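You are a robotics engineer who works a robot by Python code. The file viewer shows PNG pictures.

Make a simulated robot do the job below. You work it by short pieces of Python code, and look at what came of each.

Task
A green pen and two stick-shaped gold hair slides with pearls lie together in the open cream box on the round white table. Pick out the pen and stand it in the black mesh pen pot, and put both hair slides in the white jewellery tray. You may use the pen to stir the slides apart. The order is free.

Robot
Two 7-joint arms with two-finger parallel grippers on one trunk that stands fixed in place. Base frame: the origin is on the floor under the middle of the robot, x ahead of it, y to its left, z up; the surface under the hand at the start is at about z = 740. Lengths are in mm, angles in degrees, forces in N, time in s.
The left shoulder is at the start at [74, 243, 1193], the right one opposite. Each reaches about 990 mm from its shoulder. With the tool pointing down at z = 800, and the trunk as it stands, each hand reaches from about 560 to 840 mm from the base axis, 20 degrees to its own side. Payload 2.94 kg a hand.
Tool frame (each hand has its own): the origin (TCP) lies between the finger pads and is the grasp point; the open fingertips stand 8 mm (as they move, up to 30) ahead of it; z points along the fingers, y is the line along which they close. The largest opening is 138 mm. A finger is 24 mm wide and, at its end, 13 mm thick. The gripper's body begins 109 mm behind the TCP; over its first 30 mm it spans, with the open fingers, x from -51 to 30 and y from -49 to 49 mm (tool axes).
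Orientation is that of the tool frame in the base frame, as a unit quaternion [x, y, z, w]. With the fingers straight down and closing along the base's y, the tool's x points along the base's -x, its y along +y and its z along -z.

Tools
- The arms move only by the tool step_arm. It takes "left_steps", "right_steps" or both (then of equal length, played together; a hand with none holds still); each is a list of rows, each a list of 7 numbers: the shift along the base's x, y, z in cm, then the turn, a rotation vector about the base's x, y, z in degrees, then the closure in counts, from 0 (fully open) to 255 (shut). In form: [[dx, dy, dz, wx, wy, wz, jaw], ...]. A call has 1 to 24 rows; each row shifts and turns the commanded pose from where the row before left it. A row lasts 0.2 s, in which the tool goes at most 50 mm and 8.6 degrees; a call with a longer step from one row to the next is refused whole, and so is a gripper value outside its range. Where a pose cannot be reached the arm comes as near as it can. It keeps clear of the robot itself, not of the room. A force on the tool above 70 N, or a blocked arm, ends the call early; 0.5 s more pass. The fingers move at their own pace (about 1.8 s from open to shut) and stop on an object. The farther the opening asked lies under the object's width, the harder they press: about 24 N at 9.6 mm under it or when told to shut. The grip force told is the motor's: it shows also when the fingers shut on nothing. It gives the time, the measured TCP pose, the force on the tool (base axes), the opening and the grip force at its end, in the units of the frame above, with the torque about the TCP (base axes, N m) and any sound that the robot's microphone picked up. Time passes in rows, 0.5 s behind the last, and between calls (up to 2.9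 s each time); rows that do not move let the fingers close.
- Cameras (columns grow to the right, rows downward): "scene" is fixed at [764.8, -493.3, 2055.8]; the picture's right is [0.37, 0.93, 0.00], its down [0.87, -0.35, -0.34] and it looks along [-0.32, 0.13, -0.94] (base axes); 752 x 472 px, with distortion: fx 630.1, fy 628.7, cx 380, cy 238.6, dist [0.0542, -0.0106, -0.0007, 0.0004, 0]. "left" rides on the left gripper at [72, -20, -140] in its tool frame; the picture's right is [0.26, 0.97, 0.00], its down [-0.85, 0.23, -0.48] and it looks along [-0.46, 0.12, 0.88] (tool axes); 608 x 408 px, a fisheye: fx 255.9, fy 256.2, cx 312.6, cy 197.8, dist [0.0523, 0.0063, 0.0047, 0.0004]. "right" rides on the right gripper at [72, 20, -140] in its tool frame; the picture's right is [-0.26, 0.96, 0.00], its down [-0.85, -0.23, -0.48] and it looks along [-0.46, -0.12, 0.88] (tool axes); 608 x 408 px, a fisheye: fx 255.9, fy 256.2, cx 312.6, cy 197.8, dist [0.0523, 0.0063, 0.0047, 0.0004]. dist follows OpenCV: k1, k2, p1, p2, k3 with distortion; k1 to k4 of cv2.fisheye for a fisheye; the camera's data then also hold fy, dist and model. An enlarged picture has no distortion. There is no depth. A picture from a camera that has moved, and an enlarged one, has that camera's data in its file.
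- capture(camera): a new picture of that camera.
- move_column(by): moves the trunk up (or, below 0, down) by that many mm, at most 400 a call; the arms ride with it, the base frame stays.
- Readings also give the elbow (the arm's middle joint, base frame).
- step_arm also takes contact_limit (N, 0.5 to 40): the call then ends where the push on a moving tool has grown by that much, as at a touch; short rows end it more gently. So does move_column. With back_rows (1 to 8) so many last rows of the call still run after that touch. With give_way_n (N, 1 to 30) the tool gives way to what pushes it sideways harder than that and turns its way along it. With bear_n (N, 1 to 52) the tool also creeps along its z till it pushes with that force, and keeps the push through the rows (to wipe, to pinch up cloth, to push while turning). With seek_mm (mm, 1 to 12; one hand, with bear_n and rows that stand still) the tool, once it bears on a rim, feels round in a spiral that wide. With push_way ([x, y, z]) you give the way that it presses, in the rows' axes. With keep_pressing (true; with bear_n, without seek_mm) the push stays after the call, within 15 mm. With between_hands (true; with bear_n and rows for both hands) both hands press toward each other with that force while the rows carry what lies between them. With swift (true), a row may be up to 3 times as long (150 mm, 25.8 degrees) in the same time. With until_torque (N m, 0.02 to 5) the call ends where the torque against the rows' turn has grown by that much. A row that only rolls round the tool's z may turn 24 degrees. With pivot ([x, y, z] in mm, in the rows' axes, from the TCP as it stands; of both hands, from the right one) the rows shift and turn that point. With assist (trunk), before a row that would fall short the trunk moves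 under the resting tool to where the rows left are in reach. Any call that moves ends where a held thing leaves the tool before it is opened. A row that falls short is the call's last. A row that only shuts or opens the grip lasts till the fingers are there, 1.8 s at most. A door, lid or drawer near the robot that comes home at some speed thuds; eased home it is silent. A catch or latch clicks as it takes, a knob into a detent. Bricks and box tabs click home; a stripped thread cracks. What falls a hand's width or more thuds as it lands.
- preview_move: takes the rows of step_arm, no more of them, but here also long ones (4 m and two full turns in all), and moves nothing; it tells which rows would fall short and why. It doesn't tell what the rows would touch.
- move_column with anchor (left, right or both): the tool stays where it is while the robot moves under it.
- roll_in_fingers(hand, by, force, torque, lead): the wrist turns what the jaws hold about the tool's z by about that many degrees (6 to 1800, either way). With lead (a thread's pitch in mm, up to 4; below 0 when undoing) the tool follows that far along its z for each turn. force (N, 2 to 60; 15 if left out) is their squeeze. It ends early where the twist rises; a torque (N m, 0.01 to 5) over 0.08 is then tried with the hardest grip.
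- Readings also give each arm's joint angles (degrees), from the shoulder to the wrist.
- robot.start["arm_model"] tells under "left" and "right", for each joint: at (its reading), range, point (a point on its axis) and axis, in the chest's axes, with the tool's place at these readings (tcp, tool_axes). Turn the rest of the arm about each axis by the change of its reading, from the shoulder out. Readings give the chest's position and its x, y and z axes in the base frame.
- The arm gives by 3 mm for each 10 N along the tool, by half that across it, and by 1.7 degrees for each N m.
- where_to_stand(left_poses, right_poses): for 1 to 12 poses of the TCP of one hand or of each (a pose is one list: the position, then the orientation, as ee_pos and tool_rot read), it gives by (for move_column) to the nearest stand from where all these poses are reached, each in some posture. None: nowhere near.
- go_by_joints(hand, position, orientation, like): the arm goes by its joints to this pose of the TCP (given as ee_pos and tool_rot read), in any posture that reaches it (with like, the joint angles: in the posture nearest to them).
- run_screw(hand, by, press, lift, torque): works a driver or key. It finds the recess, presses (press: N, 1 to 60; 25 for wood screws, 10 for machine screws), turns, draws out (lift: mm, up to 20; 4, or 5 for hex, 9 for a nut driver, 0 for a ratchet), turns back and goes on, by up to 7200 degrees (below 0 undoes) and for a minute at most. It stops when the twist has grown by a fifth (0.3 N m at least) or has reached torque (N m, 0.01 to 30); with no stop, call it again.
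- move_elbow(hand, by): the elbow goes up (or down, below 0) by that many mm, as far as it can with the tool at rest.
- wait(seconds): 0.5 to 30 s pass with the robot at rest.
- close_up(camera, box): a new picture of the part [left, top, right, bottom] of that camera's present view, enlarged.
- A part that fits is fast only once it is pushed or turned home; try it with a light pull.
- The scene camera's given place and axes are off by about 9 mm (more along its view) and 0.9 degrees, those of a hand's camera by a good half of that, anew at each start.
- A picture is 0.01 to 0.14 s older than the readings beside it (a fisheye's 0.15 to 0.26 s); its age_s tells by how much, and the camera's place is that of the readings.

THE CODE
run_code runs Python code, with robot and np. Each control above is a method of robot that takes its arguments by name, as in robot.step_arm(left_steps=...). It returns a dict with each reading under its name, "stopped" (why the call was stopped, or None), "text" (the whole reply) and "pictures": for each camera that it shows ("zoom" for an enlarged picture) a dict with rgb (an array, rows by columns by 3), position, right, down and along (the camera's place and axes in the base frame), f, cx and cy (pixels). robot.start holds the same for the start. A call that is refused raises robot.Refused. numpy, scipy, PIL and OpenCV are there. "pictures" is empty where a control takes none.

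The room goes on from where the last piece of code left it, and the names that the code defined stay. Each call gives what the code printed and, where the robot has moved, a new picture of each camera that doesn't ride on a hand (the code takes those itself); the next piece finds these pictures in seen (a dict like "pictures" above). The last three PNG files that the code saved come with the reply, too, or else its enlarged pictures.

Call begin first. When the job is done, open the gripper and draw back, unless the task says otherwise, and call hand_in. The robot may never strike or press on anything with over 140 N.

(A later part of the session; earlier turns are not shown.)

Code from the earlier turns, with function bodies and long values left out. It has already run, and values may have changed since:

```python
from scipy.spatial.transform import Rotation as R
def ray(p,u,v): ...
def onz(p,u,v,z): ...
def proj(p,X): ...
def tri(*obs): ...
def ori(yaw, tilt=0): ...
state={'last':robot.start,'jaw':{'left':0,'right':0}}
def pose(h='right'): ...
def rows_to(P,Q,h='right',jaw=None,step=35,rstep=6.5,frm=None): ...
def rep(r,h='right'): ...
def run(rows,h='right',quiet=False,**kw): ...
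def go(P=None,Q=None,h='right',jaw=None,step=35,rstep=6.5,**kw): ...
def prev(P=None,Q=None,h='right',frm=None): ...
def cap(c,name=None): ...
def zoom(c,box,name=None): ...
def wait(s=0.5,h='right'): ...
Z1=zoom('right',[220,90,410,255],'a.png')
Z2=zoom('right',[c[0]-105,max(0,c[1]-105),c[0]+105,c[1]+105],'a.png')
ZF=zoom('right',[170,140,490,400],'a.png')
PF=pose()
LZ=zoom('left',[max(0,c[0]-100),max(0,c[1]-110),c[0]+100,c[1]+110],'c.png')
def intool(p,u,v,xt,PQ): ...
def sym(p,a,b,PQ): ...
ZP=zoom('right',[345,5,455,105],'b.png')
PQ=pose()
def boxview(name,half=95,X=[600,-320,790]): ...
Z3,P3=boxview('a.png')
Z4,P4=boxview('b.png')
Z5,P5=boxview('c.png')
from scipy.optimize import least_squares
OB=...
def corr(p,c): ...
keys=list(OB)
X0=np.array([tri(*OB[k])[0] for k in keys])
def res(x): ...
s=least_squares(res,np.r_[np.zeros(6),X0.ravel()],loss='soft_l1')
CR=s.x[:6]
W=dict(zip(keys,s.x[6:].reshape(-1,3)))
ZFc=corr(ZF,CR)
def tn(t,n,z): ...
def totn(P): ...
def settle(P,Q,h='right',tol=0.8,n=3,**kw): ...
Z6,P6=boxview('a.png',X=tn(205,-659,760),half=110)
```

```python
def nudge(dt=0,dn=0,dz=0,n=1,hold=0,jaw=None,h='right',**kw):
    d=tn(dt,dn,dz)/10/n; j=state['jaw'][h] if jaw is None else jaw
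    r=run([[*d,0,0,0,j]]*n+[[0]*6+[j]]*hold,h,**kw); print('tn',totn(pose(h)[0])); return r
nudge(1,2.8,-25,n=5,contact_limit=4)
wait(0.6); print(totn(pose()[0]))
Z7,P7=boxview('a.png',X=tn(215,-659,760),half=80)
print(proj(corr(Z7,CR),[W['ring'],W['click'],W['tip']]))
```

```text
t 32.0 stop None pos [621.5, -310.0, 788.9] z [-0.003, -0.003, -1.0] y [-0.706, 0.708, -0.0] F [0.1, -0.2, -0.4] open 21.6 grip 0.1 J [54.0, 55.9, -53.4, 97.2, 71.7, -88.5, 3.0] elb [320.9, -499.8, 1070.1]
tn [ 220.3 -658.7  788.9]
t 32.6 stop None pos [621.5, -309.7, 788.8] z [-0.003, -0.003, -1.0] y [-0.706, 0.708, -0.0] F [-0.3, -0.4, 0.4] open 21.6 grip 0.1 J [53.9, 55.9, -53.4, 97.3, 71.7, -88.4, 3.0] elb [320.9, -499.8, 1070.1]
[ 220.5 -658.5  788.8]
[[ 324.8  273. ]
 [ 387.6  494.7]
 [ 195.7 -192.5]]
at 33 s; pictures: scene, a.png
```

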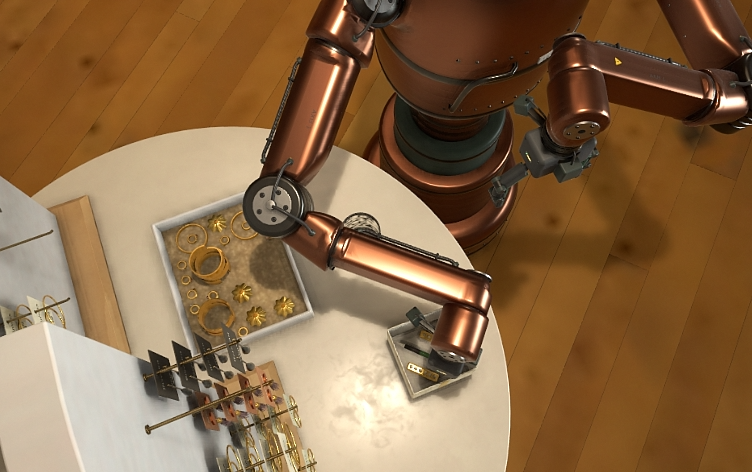

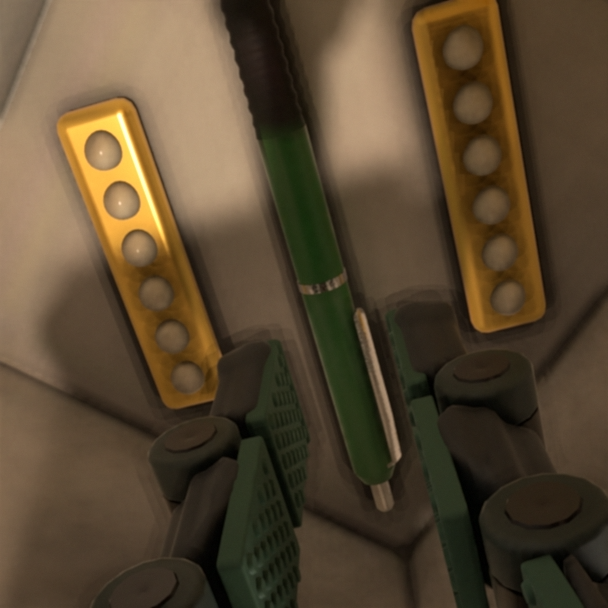

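```python
r=nudge(0,0,-36,n=18,contact_limit=2.5)
wait(0.5)
Z8,P8=boxview('a.png',X=tn(215,-659,750),half=80)
```

```text
t 35.3 stop stopped in row 11 (right hand): the force on the tool changed by as much as was asked; the commanded pose now lies on the row's line, as far along as the tool got pos [622.0, -309.8, 774.0] z [-0.003, -0.003, -1.0] y [-0.706, 0.708, -0.0] F [0.3, -0.5, 1.0] open 21.0 grip 0.1 J [53.1, 54.9, -54.1, 95.9, 70.5, -87.1, 2.4] elb [317.8, -495.9, 1058.5]
tn [ 220.8 -658.9  774. ]
t 35.8 stop None pos [622.0, -309.8, 774.0] z [-0.003, -0.003, -1.0] y [-0.706, 0.708, -0.0] F [-0.5, 0.0, 1.0] open 21.0 grip 0.0 J [53.1, 54.9, -54.1, 95.9, 70.5, -87.1, 2.4] elb [317.8, -495.9, 1058.5]
at 36 s; pictures: scene, a.png
```

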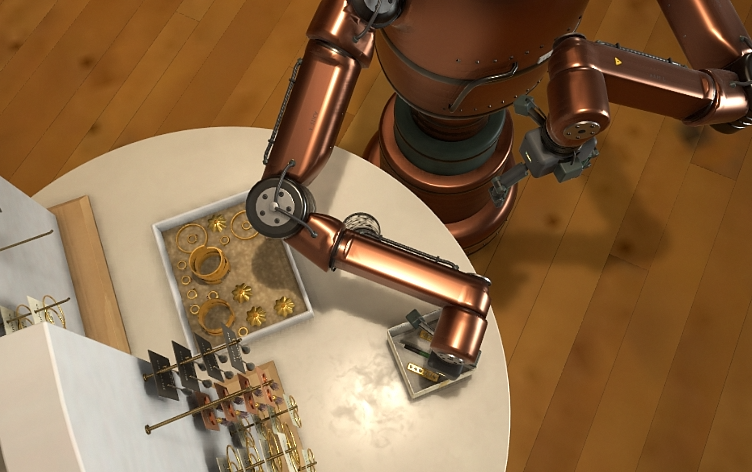

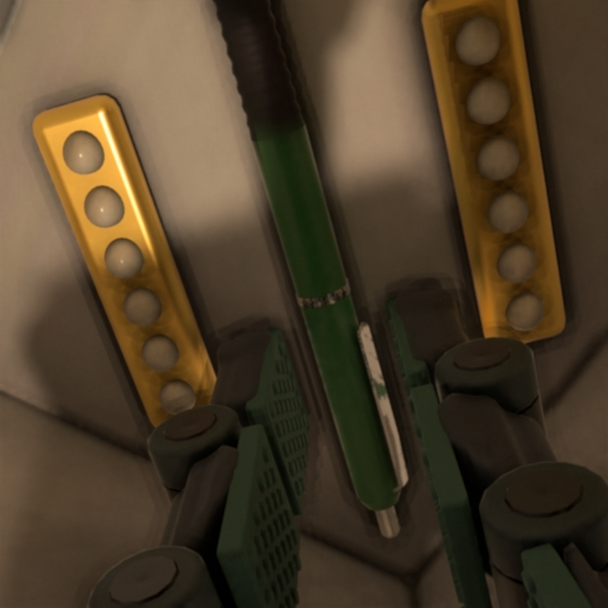

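```python
nudge(0,0,1.0,n=1,hold=1)
for j in (224,232,240,248): run([[0]*6+[j]],quiet=True)
wait(0.6)
boxview('a.png',X=tn(215,-659,750),half=80)
nudge(0,0,20,n=5)
wait(0.5)
boxview('b.png',X=tn(200,-659,770),half=110);
```

```text
t 36.4 stop None pos [622.2, -310.2, 774.4] z [-0.003, -0.003, -1.0] y [-0.706, 0.708, -0.0] F [1.0, -0.1, 0.4] open 21.5 grip 0.0 J [53.1, 54.9, -54.1, 95.9, 70.6, -87.2, 2.4] elb [317.8, -495.9, 1058.5]
tn [ 220.6 -659.3  774.4]
t 39.6 stop None pos [622.7, -308.6, 774.8] z [-0.006, -0.002, -1.0] y [-0.704, 0.71, 0.002] F [-0.2, 0.5, 1.0] open 11.9 grip 15.1 J [53.2, 54.9, -54.0, 95.9, 70.8, -87.3, 2.4] elb [321.1, -496.0, 1059.3]
t 40.9 stop None pos [621.8, -309.3, 795.0] z [-0.004, -0.002, -1.0] y [-0.704, 0.71, 0.002] F [-0.1, 0.5, -0.7] open 11.9 grip 14.3 J [54.1, 56.1, -52.9, 97.5, 72.2, -89.0, 3.0] elb [321.2, -500.9, 1069.9]
tn [ 221.  -658.4  795. ]
t 41.4 stop None pos [621.8, -309.4, 794.9] z [-0.006, -0.002, -1.0] y [-0.704, 0.71, 0.002] F [0.2, -0.1, 0.6] open 11.9 grip 14.7 J [54.1, 56.1, -52.9, 97.5, 72.2, -89.0, 3.0] elb [321.2, -500.9, 1069.9]
at 41 s; pictures: scene, a.png, b.png
```

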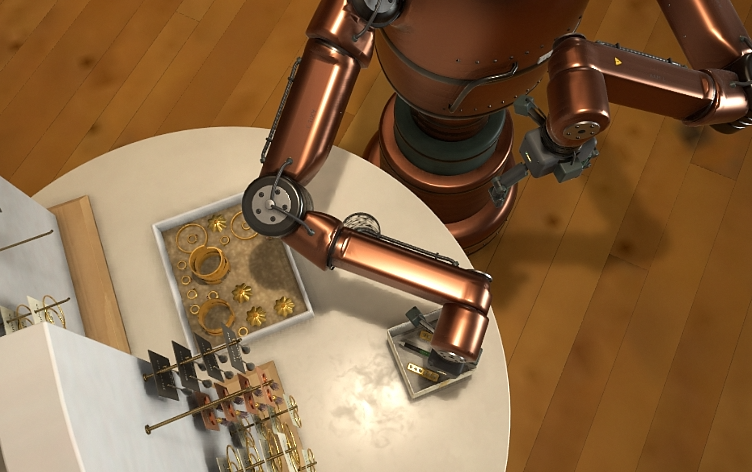

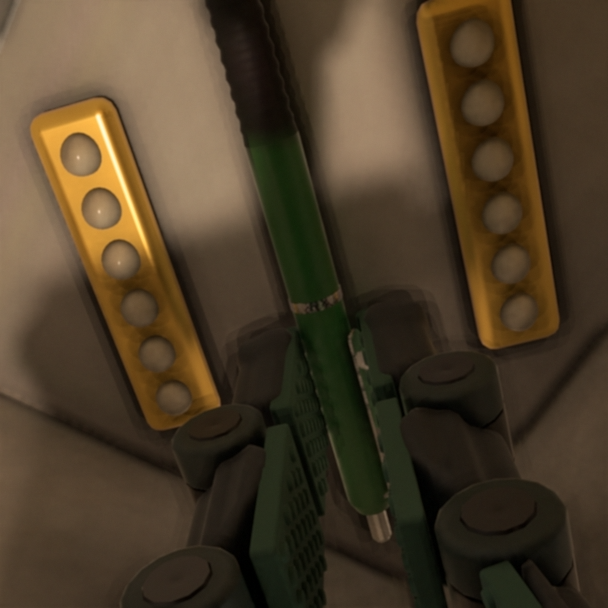

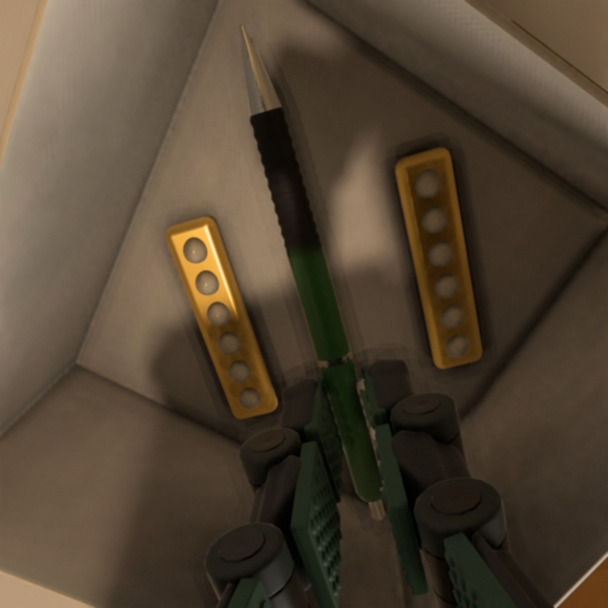

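```python
nudge(0,0,80,n=8,contact_limit=6)
go(tn(221,-659,980),ori(45),step=25)
# pot rim fit (mid-line of rim)
obs=[(corr(ZP,CR),[(340,133),(410,160),(458,225),(468,300),(452,390),(400,475),(320,532),(250,545),(180,520),(130,455),(117,370),(135,285),(175,215),(250,155)])]
for z in (830,840,850):
    pts=np.array([onz(obs[0][0],u,v,z)[:2] for u,v in obs[0][1]])
    f=least_squares(lambda c:np.linalg.norm(pts-c[:2],axis=1)-c[2],[323,-360,38]); print(z,f.x,np.abs(f.fun).max())
pts=np.array([onz(obs[0][0],u,v,740)[:2] for u,v in [(48,390),(55,450),(95,500),(150,527),(60,320),(100,255)]])
f=least_squares(lambda c:np.linalg.norm(pts-c[:2],axis=1)-c[2],[323,-360,38]); print('base',f.x,np.abs(f.fun).max())
fr=pose()
prev([325,-385,990],ori(75,-70))
prev([325,-385,990],ori(90,-70))
prev([325,-385,990],ori(45,-70))
```

```text
t 45.1 stop None pos [621.5, -308.1, 875.0] z [-0.006, -0.002, -1.0] y [-0.704, 0.71, 0.002] F [0.5, 0.1, -0.9] open 11.9 grip 14.6 J [58.8, 59.2, -48.9, 101.3, 78.1, -95.9, 4.9] elb [325.0, -506.1, 1108.1]
tn [ 221.6 -657.3  875. ]
t 46.6 stop None pos [621.7, -309.5, 980.8] z [-0.004, -0.002, -1.0] y [-0.711, 0.704, 0.002] F [-0.2, -0.6, 0.1] open 11.9 grip 14.5 J [69.2, 64.0, -48.4, 102.2, 88.4, -101.8, 6.0] elb [338.7, -513.8, 1169.2]
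830 [ 327.7 -369.8   40.2] 0.35971364635472725
840 [ 331.3 -370.1   38.7] 0.34630336815946094
850 [ 335.  -370.3   37.2] 0.33289308991732725
base [ 326.9 -370.8   42.8] 0.7698113968708356
every row is in reach
every row is in reach
every row is in reach
at 47 s; pictures: scene
```

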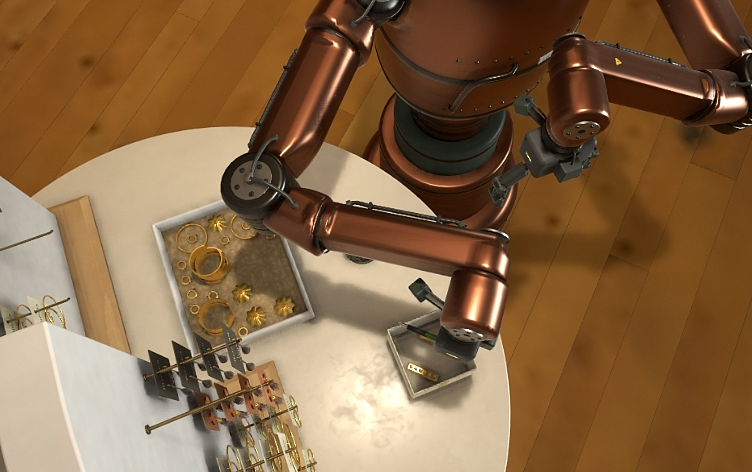

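```python
go([420,-380,990],ori(65,-35),step=25,rstep=5)
r=go([327,-385,990],ori(80,-72),step=25,rstep=5)
wait(0.6)
B1=cap('right','a.png')
Lp=cap('left','b.png')
```

```text
t 49.2 stop None pos [422.2, -382.0, 988.4] z [0.247, 0.522, -0.816] y [-0.904, 0.427, -0.0] F [0.2, -0.1, -0.5] open 11.9 grip 15.2 J [31.9, 124.1, -39.0, 130.3, 145.2, -40.5, -60.8] elb [53.4, -571.2, 1371.7]
t 51.4 stop None pos [327.1, -383.7, 989.1] z [0.16, 0.936, -0.312] y [-0.986, 0.169, 0.0] F [-0.4, 0.8, 0.6] open 11.9 grip 14.2 J [121.9, 131.2, -138.1, 114.7, 163.9, -71.8, -103.1] elb [-28.0, -599.6, 1238.9]
t 52.0 stop None pos [325.4, -384.8, 989.9] z [0.161, 0.936, -0.313] y [-0.986, 0.17, 0.001] F [-0.2, 0.2, -0.7] open 11.9 grip 14.6 J [121.8, 131.2, -138.0, 114.6, 163.9, -71.8, -103.0] elb [-28.0, -599.6, 1238.9]
at 52 s; pictures: scene, a.png, b.png
```

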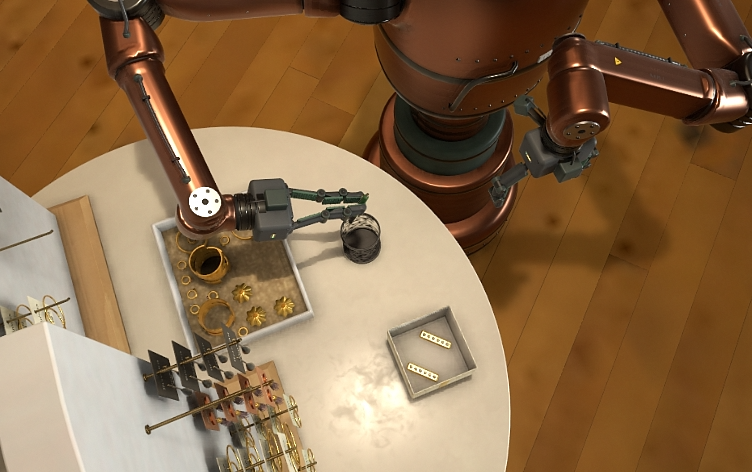

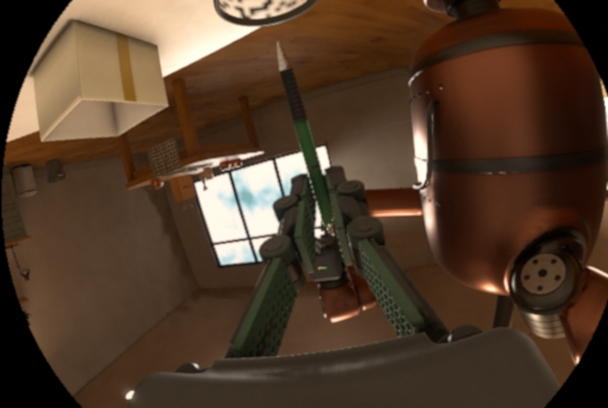

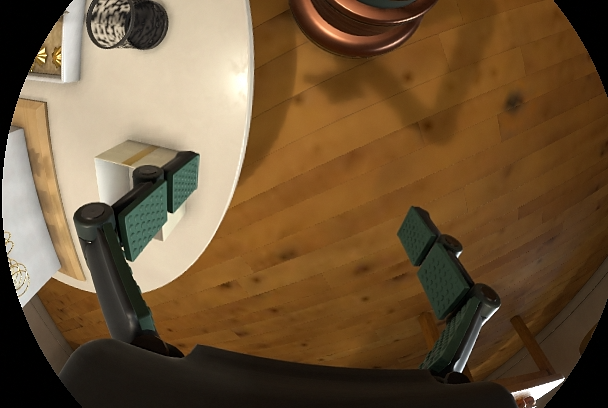

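```python
Qp=ori(80,-67); dirp=np.array([np.cos(np.radians(80)),np.sin(np.radians(80)),0])
Pp=np.array([327,-370,0])-11*dirp
prev(Pp+[0,0,845],Qp)
go(Pp+[0,0,950],Qp,step=15,rstep=2)
wait(0.5)
go(Pp+[0,0,915],Qp,step=8,contact_limit=3)
wait(0.5)
P,Q=pose(); print('tip',P+Q.apply([100.5,0,25.5]))
B2=cap('right','a.png')
zoom('scene',[300,175,420,275],'b.png')
zoom('right',[200,0,400,200],'c.png');
```

```text
right hand would fall short: row 1, 2, 3 (row 1: joint 3, 5 at its end (1 is at the shoulder); short by 6.0 mm and 0.0 degrees; another posture of the arm reaches the last pose; with assist the robot looks for a place from which the rows are in reach)
t 53.1 stop None pos [326.0, -379.6, 951.4] z [0.163, 0.908, -0.386] y [-0.984, 0.177, 0.001] F [-0.5, 0.4, -0.7] open 11.9 grip 14.5 J [121.9, 129.3, -142.1, 116.4, 160.1, -66.2, -104.7] elb [-20.0, -602.9, 1238.1]
t 53.6 stop None pos [325.0, -379.9, 951.5] z [0.161, 0.909, -0.384] y [-0.985, 0.175, 0.002] F [0.7, -0.7, 0.0] open 11.9 grip 14.9 J [121.9, 129.3, -142.1, 116.3, 160.1, -66.3, -104.7] elb [-20.0, -602.9, 1238.1]
t 55.3 stop None pos [322.7, -381.6, 927.8] z [0.163, 0.905, -0.394] y [-0.985, 0.175, -0.004] F [-0.6, -0.3, 0.2] open 11.9 grip 14.9 J [121.8, 124.9, -147.8, 113.9, 163.5, -63.7, -112.0] elb [4.1, -609.2, 1248.9]
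t 55.8 stop None pos [322.7, -381.5, 927.9] z [0.163, 0.905, -0.394] y [-0.985, 0.175, -0.004] F [-0.3, 0.0, -0.3] open 11.9 grip 15.1 J [121.7, 124.8, -147.8, 113.9, 163.6, -63.6, -112.0] elb [4.1, -609.2, 1248.9]
tip [ 320.3 -397.5  825.5]
at 56 s; pictures: scene, a.png, b.png, c.png
```

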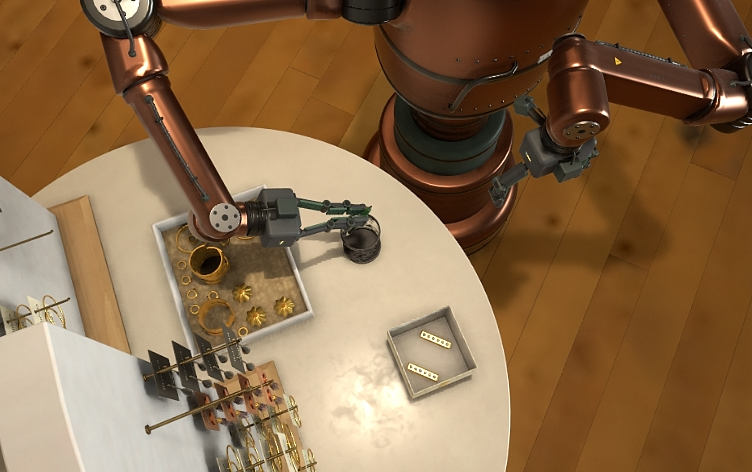

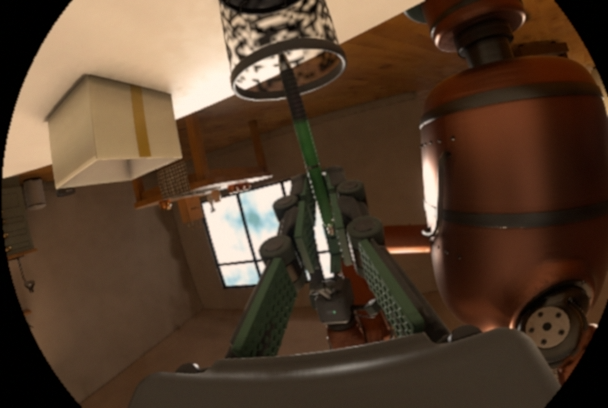

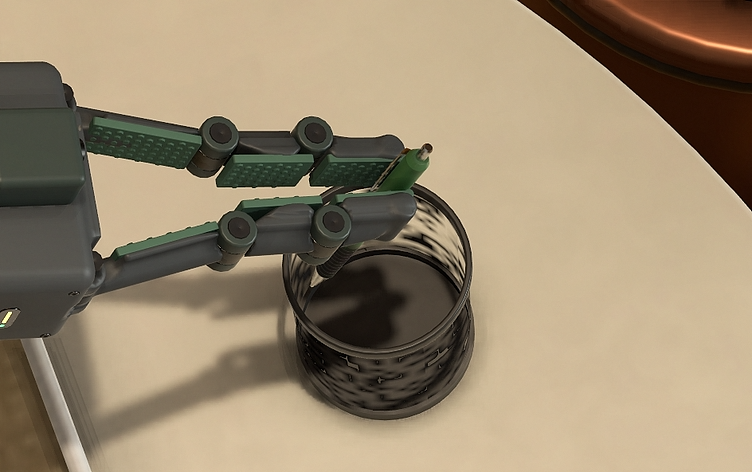

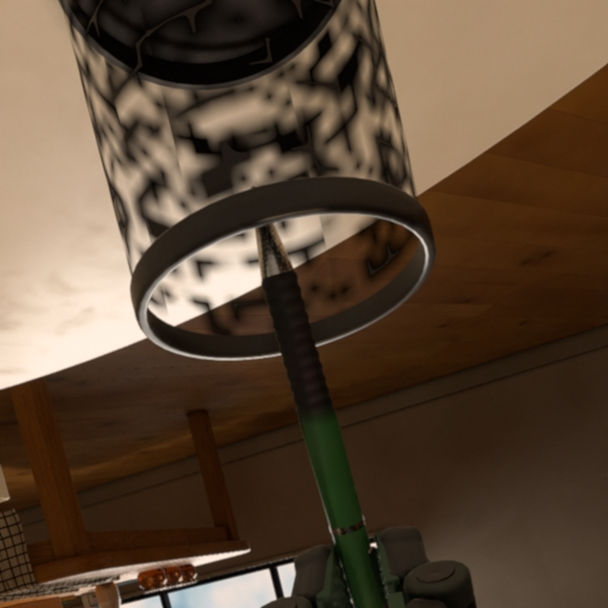

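```python
r=robot.move_column(by=-35,contact_limit=3); state['last']=r; print(r['text'])
wait(0.5)
P,Q=pose(); print('tip',P+Q.apply([100.5,0,25.5]))
zoom('scene',[300,175,420,275],'b.png')
B2=cap('right','a.png')
```

```text
t: 58.7
left_ee_pos: [425.7, -70.1, 984.6]
left_tool_rot: [-0.001, 1.0, 0.0, -0.001]
left_wrist_force: [-0.5, 0.6, 0.7]
left_torque: [0.03, -0.02, -0.01]
left_opening: 137.8
left_grip_force: 0.0
left_joint angles: [89.5, 27.2, -56.2, 120.8, 95.0, -105.4, 111.4]
left_elbow: [456.0, 273.7, 1149.8]
right_ee_pos: [323.6, -380.5, 891.0]
right_tool_rot: [-0.537, 0.639, 0.352, 0.423]
right_wrist_force: [0.8, -1.0, -0.3]
right_torque: [-0.02, 0.01, 0.01]
right_opening: 11.9
right_grip_force: 14.6
right_joint angles: [118.6, 125.4, -144.4, 114.9, 164.1, -63.5, -113.1]
right_elbow: [11.2, -605.0, 1219.7]
trunk travel left (down, up): [-315.0, 419.0]
chest position: [38.5, -0.9, 1146.3]
chest axes: [[0.9941, 0.0, -0.1084], [0.0, 1.0, 0.0003], [0.1084, -0.0003, 0.9941]]
t 59.2 stop None pos [323.6, -380.8, 890.7] z [0.163, 0.905, -0.394] y [-0.985, 0.175, -0.004] F [-0.4, 0.8, -0.9] open 11.9 grip 14.2 J [118.6, 125.4, -144.4, 114.9, 164.1, -63.5, -113.1] elb [11.2, -605.0, 1219.7]
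tip [ 321.2 -396.8  788.3]
at 59 s; pictures: scene, b.png, a.png
```

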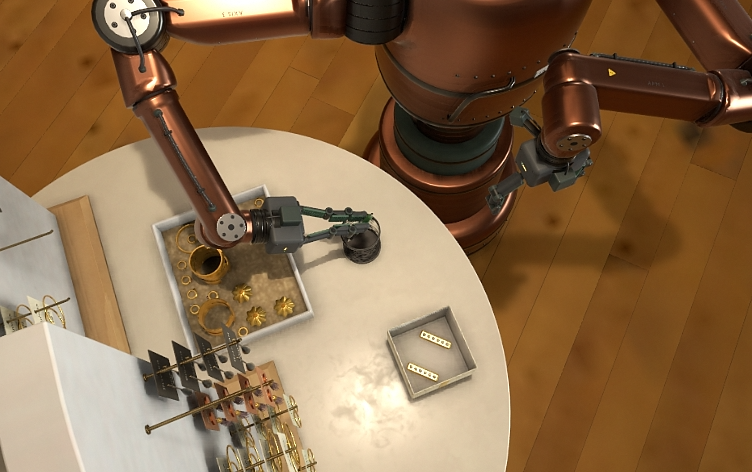

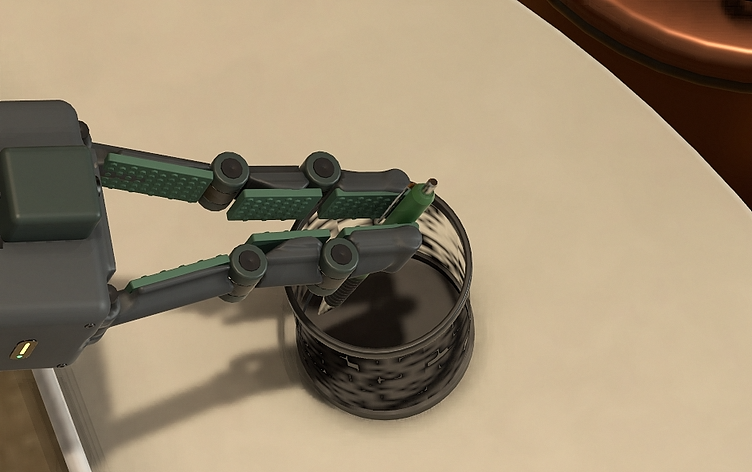

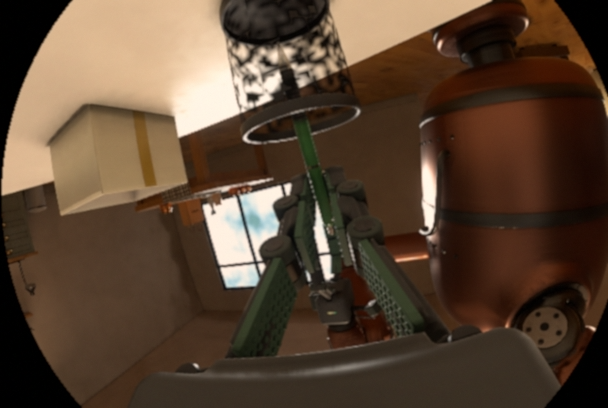

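```python
r=robot.move_column(by=-33,contact_limit=2.5); state['last']=r; rep(r)
wait(0.5)
P,Q=pose(); print('tip',P+Q.apply([100.5,0,25.5]))
zoom('scene',[300,175,420,275],'b.png')
B3=cap('right','a.png')
ZB=zoom('right',[210,20,410,240],'c.png')
```

```text
t 61.8 stop None pos [325.6, -382.2, 858.4] z [0.164, 0.905, -0.393] y [-0.984, 0.176, -0.006] F [0.6, 0.9, 0.2] open 11.9 grip 15.0 J [115.6, 126.9, -140.6, 116.1, 164.1, -63.8, -113.7] elb [10.9, -601.2, 1192.3]
t 62.3 stop None pos [325.3, -382.4, 858.1] z [0.163, 0.905, -0.394] y [-0.985, 0.175, -0.004] F [0.8, 0.6, 0.3] open 11.9 grip 14.6 J [115.6, 126.8, -140.7, 116.1, 164.1, -63.8, -113.7] elb [10.9, -601.2, 1192.3]
tip [ 322.9 -398.4  755.7]
at 62 s; pictures: scene, b.png, a.png, c.png
```

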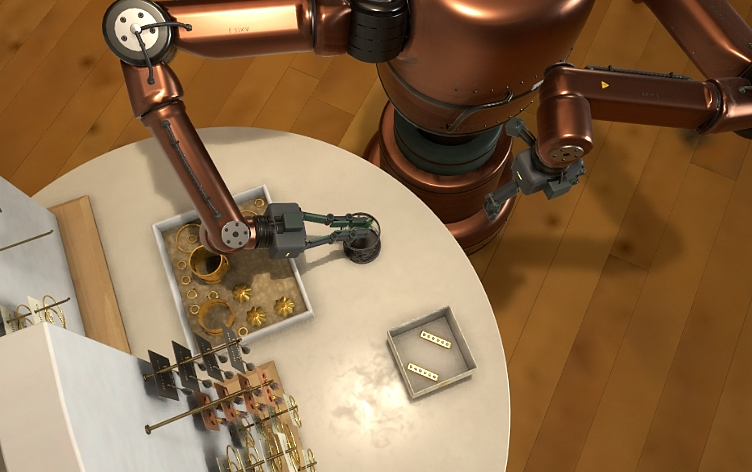

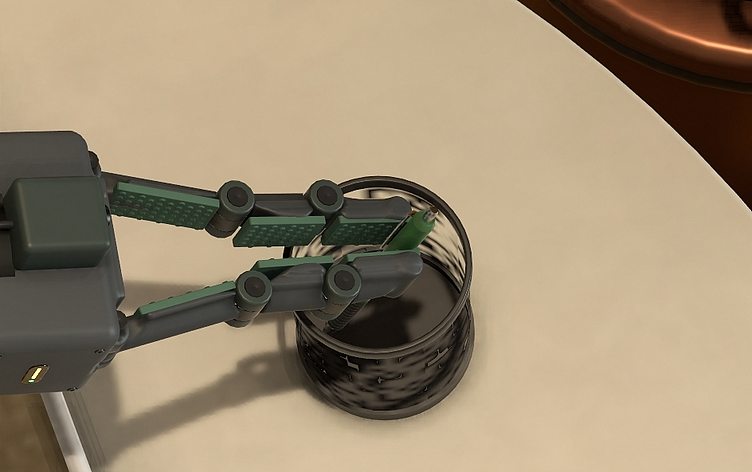

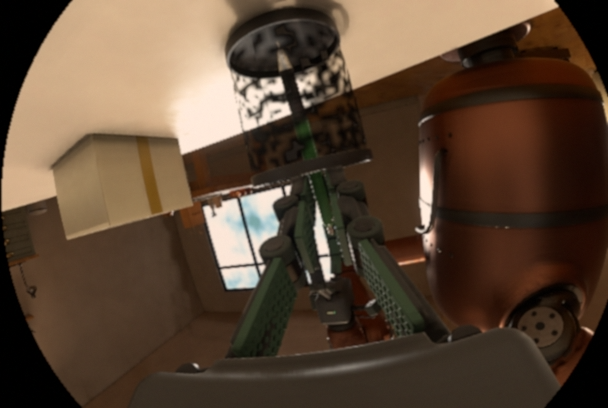

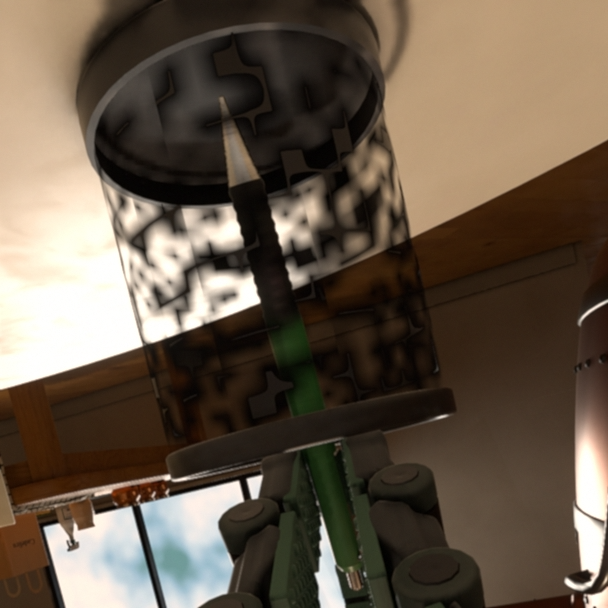

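```python
r=robot.move_column(by=-8,contact_limit=2); state['last']=r; rep(r)
for j in (240,234,228,216): run([[0]*6+[j]],quiet=True)
wait(1.0)
ZB=zoom('right',[210,20,410,240],'a.png')
zoom('scene',[300,175,420,275],'b.png');
```

```text
t 63.5 stop None pos [325.3, -381.7, 850.3] z [0.163, 0.906, -0.392] y [-0.985, 0.175, -0.004] F [-0.4, 0.3, -0.2] open 11.9 grip 14.6 J [115.1, 127.2, -139.9, 116.4, 164.1, -63.8, -113.9] elb [10.6, -602.1, 1181.4]
t 67.7 stop None pos [324.2, -381.2, 850.2] z [0.162, 0.903, -0.398] y [-0.984, 0.176, -0.001] F [-0.5, 0.5, -0.9] open 21.3 grip 0.0 J [114.7, 127.2, -139.5, 116.6, 163.8, -63.6, -113.4] elb [12.2, -600.7, 1182.9]
at 68 s; pictures: scene, a.png, b.png
```

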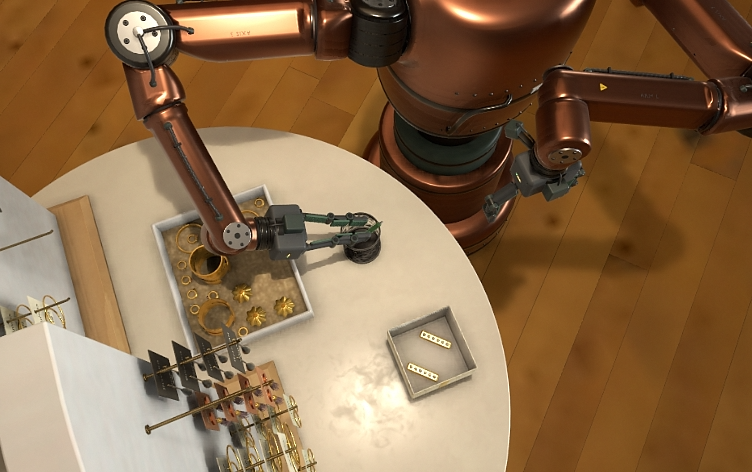

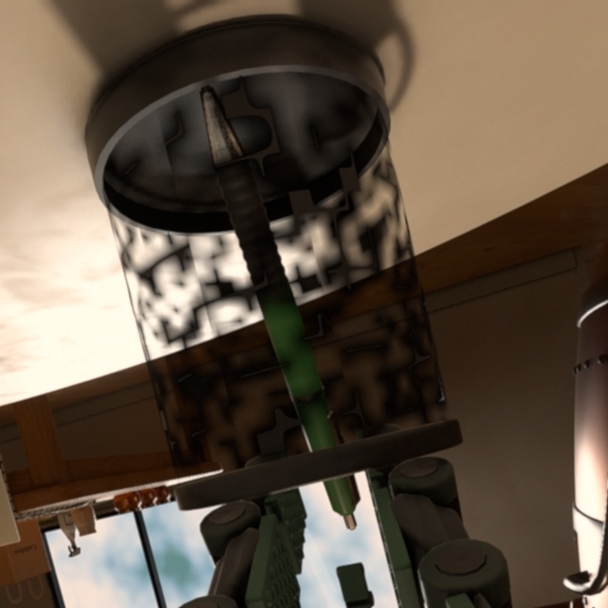

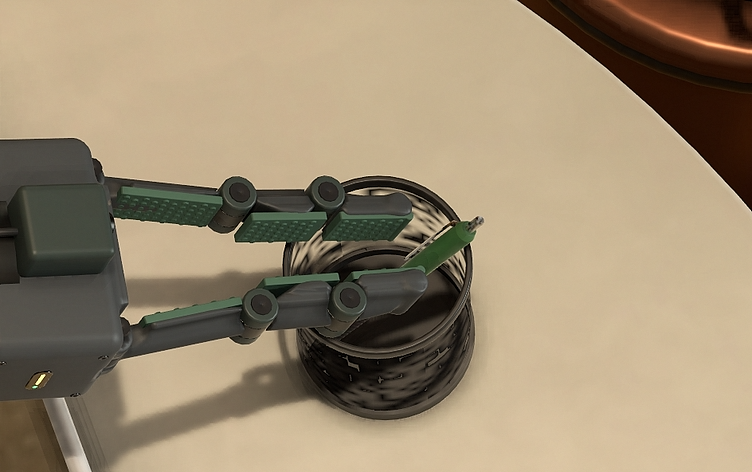

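```python
r=robot.move_column(by=76,contact_limit=4); state['last']=r; rep(r)
go(pose()[0]+[0,0,60],None,step=20)
prev([420,-380,990],ori(65,-35))
prev([330,-540,960],ori(0,0))
prev([330,-540,960],ori(45,0))
zoom('scene',[300,175,420,275],'b.png');
```

```text
t 73.0 stop None pos [325.2, -381.4, 925.9] z [0.162, 0.903, -0.398] y [-0.984, 0.176, -0.001] F [0.6, 0.1, 0.1] open 21.3 grip 0.1 J [120.2, 124.6, -146.1, 114.5, 163.6, -63.3, -111.6] elb [6.4, -608.5, 1251.1]
t 74.2 stop None pos [324.2, -382.7, 987.9] z [0.164, 0.902, -0.399] y [-0.984, 0.179, -0.001] F [-0.4, 0.2, 1.0] open 21.3 grip 0.1 J [114.3, 131.6, -128.8, 119.3, 160.5, -68.5, -99.3] elb [-34.4, -597.6, 1247.5]
every row is in reach
every row is in reach
every row is in reach
at 74 s; pictures: scene, b.png
```

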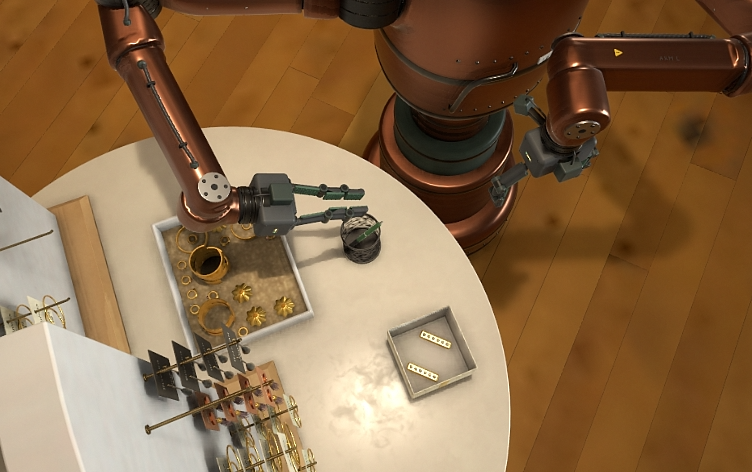

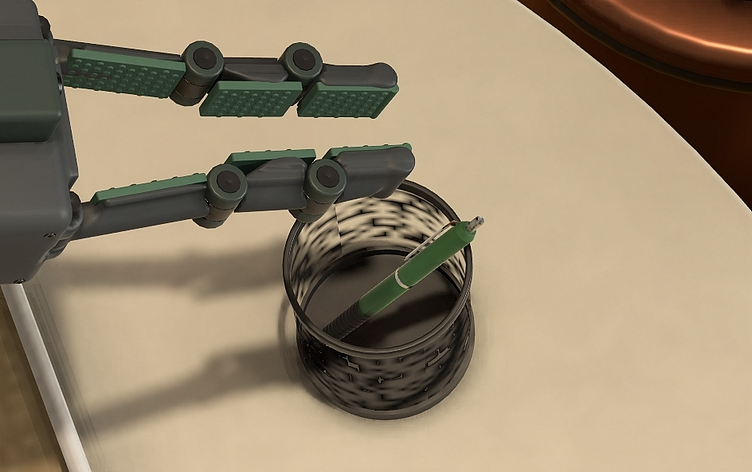

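```python
go([330,-540,970],ori(0,0),step=25,rstep=5)
wait(0.7)
T1,_=boxview('a.png',X=[300,-600,750],half=120)
go([260,-560,950],ori(0,0),step=25,rstep=5)
wait(0.7)
T2,_=boxview('b.png',X=[300,-600,750],half=120)
```

```text
t 79.1 stop None pos [329.5, -540.5, 966.8] z [0.008, 0.002, -1.0] y [-0.004, 1.0, 0.002] F [-0.5, 0.6, -1.2] open 21.3 grip 0.1 J [70.1, 127.6, -78.3, 135.7, 103.9, -68.2, 22.7] elb [-8.0, -579.3, 1340.8]
t 79.8 stop None pos [329.8, -540.3, 966.5] z [0.008, 0.002, -1.0] y [-0.006, 1.0, 0.002] F [1.0, 0.7, 0.4] open 21.3 grip 0.0 J [70.1, 127.6, -78.3, 135.8, 103.8, -68.2, 22.7] elb [-8.0, -579.3, 1340.8]
t 81.0 stop None pos [260.4, -561.3, 949.4] z [-0.004, 0.0, -1.0] y [0.004, 1.0, -0.0] F [0.4, -0.1, 0.2] open 21.3 grip 0.1 J [68.2, 137.4, -85.1, 140.2, 102.1, -62.9, 15.9] elb [-61.7, -551.1, 1360.5]
t 81.7 stop None pos [260.5, -561.4, 949.6] z [-0.006, 0.002, -1.0] y [0.004, 1.0, 0.002] F [-0.2, 0.1, -0.5] open 21.3 grip 0.1 J [68.2, 137.3, -85.1, 140.1, 102.2, -63.0, 15.8] elb [-61.7, -551.1, 1360.5]
at 82 s; pictures: scene, a.png, b.png
```

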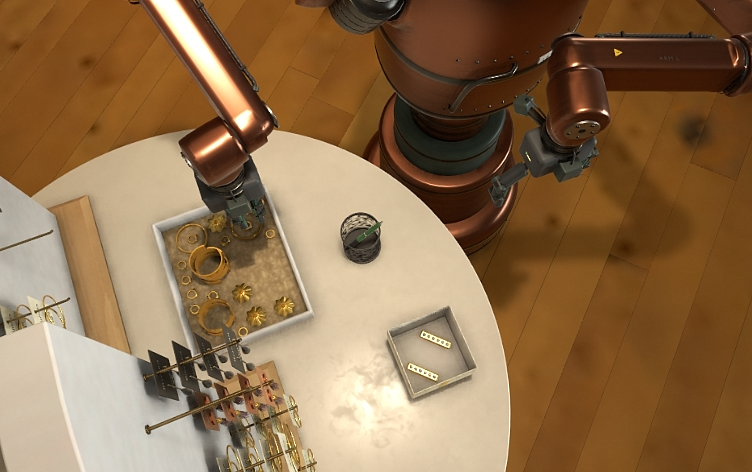

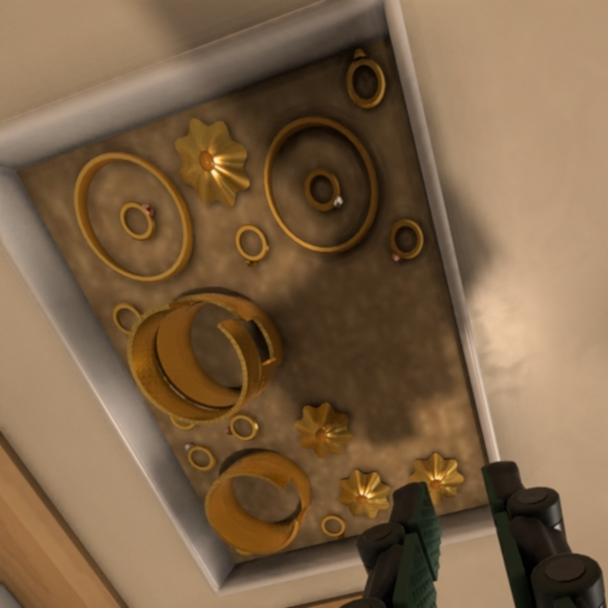

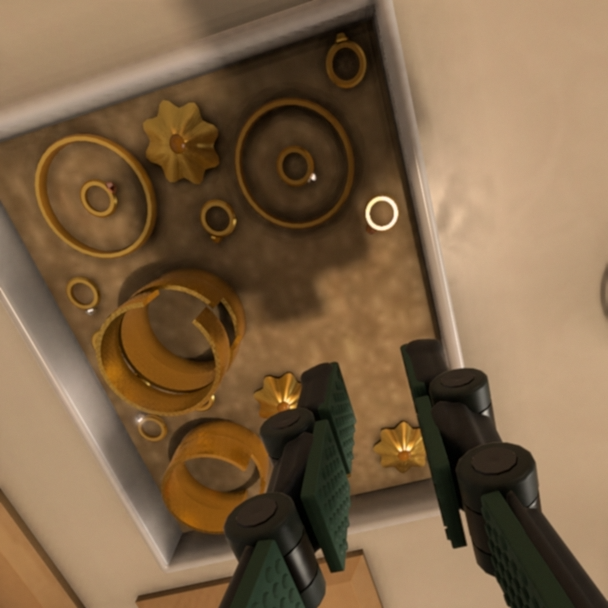

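```python
T1c,T2c=corr(T1,CR),corr(T2,CR)
for n,a,b in [('ring r',(407,238),(381,213)),('ring mid',(252,243),(218,218)),('hoop ring',(322,190),(296,166)),('brooch1',(323,428),(279,398)),('brooch3',(437,476),(402,447)),('ringtop',(365,83),(346,64))]:
    print(n,tri((T1c,*a),(T2c,*b)))
for n,uv in [('hoop near',(325,252)),('cuff edge',(284,350)),('wall',(430,250)),('wall2',(470,440)),('b2',(364,494))]: print(n,onz(T1c,*uv,750))
prev(tn(191.5,-623,920),ori(45))
```

```text
ring r (array([ 229.6, -545.3,  750.2]), [1.5, 1.5])
ring mid (array([ 206.9, -641.9,  748.9]), [0.9, 0.9])
hoop ring (array([ 192. , -587.5,  749.6]), [0.5, 0.5])
brooch1 (array([ 334.4, -647. ,  741.4]), [2.4, 2.4])
brooch3 (array([ 391.4, -569.9,  753. ]), [2.0, 2.0])
ringtop (array([ 151.6, -545.7,  749.4]), [0.7, 0.7])
hoop near [ 223.3 -597.3  750. ]
cuff edge [ 272.2 -647.4  750. ]
wall [ 239.4 -531.5  750. ]
wall2 [ 369.7 -535.8  750. ]
b2 [ 392.1 -630.   750. ]
every row is in reach
at 82 s; pictures: scene
```

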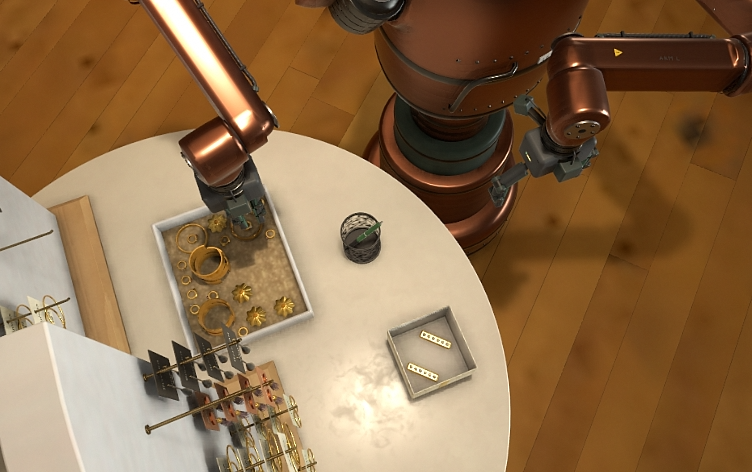

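```python
Z8c=corr(Z7,CR)
for uv in [(57,122),(130,98),(168,408),(412,12),(495,-5),(475,332),(547,318)]: print(totn(onz(Z8c,*uv,747)))
go([450,-450,960],ori(25),step=30,rstep=5,jaw=208,quiet=True)
go(tn(191.5,-624,900),ori(45),step=25,rstep=5)
wait(0.7)
Y1,_=boxview('a.png',X=tn(191,-640,760),half=100)
print(proj(corr(Y1,CR),[W[k] for k in ('s1p1','s1p6','s2p1','s2p6')]))
print(totn(pose()[0]))
```

```text
[ 161.5 -702.3  747. ]
[ 161. -687.  747.]
[ 226.1 -702.4  747. ]
[ 160.4 -631.4  747. ]
[ 161.6 -616.1  747. ]
[ 226.  -631.7  747. ]
[ 226.8 -616.1  747. ]
t 86.1 stop None pos [573.9, -311.0, 900.1] z [-0.001, -0.003, -1.0] y [-0.707, 0.707, -0.001] F [1.1, -0.3, -0.9] open 25.1 grip 0.0 J [77.7, 73.8, -75.3, 113.5, 91.0, -79.9, 11.3] elb [306.9, -539.1, 1219.4]
t 86.8 stop None pos [575.1, -310.7, 900.2] z [0.001, -0.002, -1.0] y [-0.707, 0.707, -0.002] F [0.7, 0.6, 0.3] open 25.1 grip 0.0 J [77.7, 73.9, -75.2, 113.6, 91.0, -79.8, 11.2] elb [304.3, -538.5, 1218.9]
[[352.8 277.9]
 [380.1 385. ]
 [197.3 320. ]
 [235.6 421.3]]
[ 187.  -626.4  900.2]
at 87 s; pictures: scene, a.png
```

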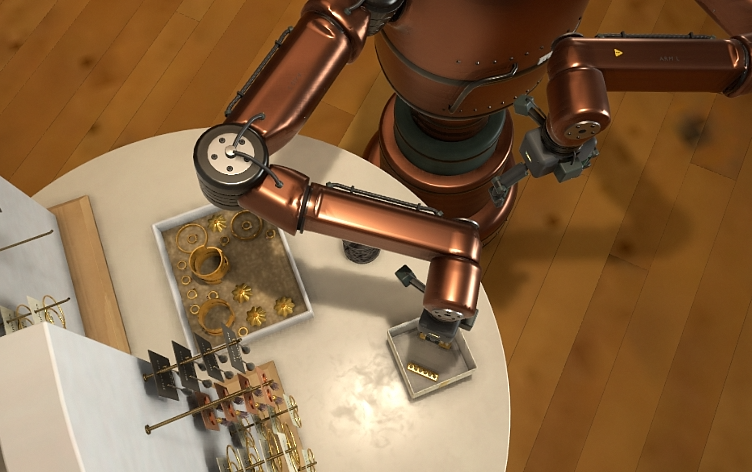

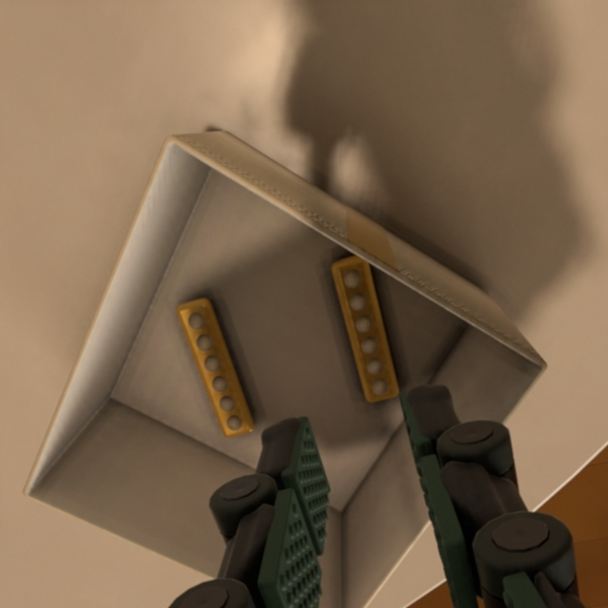

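```python
def tnfix(t,n,z=None,nrows=2,**kw):
    c=totn(pose()[0]); return nudge(t-c[0],n-c[1],0 if z is None else z-c[2],n=nrows,hold=1,**kw)
tnfix(191.5,-624.5,872,4)
r=tnfix(191.5,-624.5,825,8,contact_limit=2)
if not r['stopped']: r=tnfix(191.5,-624,790,8,contact_limit=2)
Y2,_=boxview('a.png',X=tn(191,-624,755),half=90)
```

```text
t 88.5 stop None pos [578.5, -303.0, 869.9] z [0.002, -0.004, -1.0] y [-0.707, 0.707, -0.004] F [0.4, -0.9, 0.7] open 25.1 grip 0.1 J [75.5, 71.5, -76.3, 112.3, 88.0, -77.9, 12.0] elb [314.1, -533.1, 1202.1]
tn [ 194.8 -623.3  869.9]
t 90.7 stop None pos [578.0, -307.1, 826.4] z [0.002, -0.004, -1.0] y [-0.707, 0.707, -0.004] F [0.0, -0.1, 0.2] open 25.1 grip 0.0 J [72.4, 69.8, -79.0, 110.8, 84.2, -73.9, 12.0] elb [316.7, -528.9, 1182.4]
tn [ 191.6 -625.9  826.4]
t 92.8 stop None pos [576.0, -304.3, 789.1] z [0.002, -0.004, -1.0] y [-0.707, 0.707, -0.004] F [1.5, 1.3, -0.2] open 25.1 grip 0.1 J [69.5, 67.5, -80.2, 108.9, 80.8, -71.4, 12.5] elb [319.2, -524.3, 1163.6]
tn [ 192.1 -622.5  789.1]
at 93 s; pictures: scene, a.png
```

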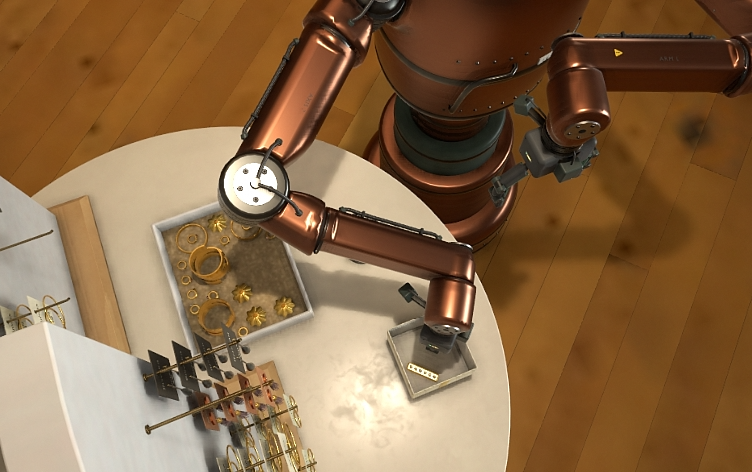

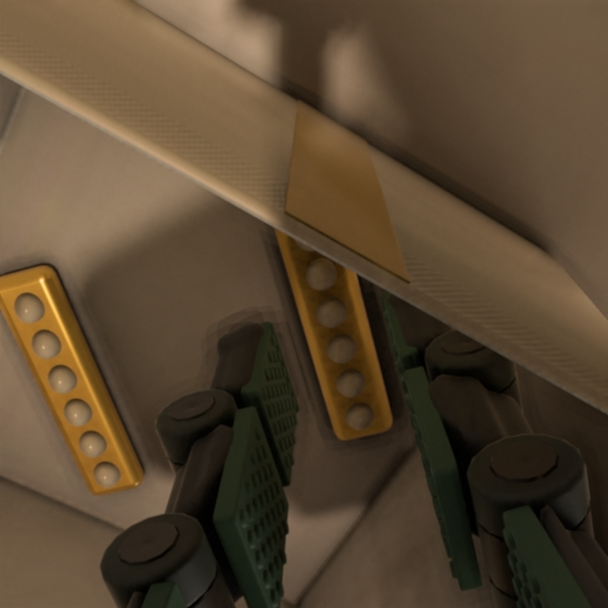

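```python
r=nudge(0,-0.8,-10,n=4,hold=1,contact_limit=2.5)
if not r['stopped']: r=nudge(0,0,-8,n=8,contact_limit=2.5)
Y2,_=boxview('a.png',X=tn(191,-624,750),half=70)
```

```text
t 94.1 stop None pos [575.8, -305.9, 778.2] z [0.0, 0.0, -1.0] y [-0.706, 0.708, 0.0] F [-0.5, 0.0, -0.4] open 25.1 grip 0.0 J [68.6, 67.0, -80.5, 108.2, 79.9, -70.6, 12.4] elb [321.4, -527.9, 1158.9]
tn [ 190.8 -623.5  778.2]
t 96.3 stop stopped in row 8 (right hand): the force on the tool changed by as much as was asked; the commanded pose now lies on the row's line, as far along as the tool got pos [576.2, -304.8, 773.1] z [-0.003, 0.001, -1.0] y [-0.706, 0.708, 0.003] F [0.0, 1.0, 2.0] open 25.1 grip 0.2 J [68.1, 66.6, -80.6, 107.9, 79.5, -70.3, 12.3] elb [318.9, -526.6, 1154.3]
tn [ 191.9 -623.   773.1]
at 96 s; pictures: scene, a.png
```

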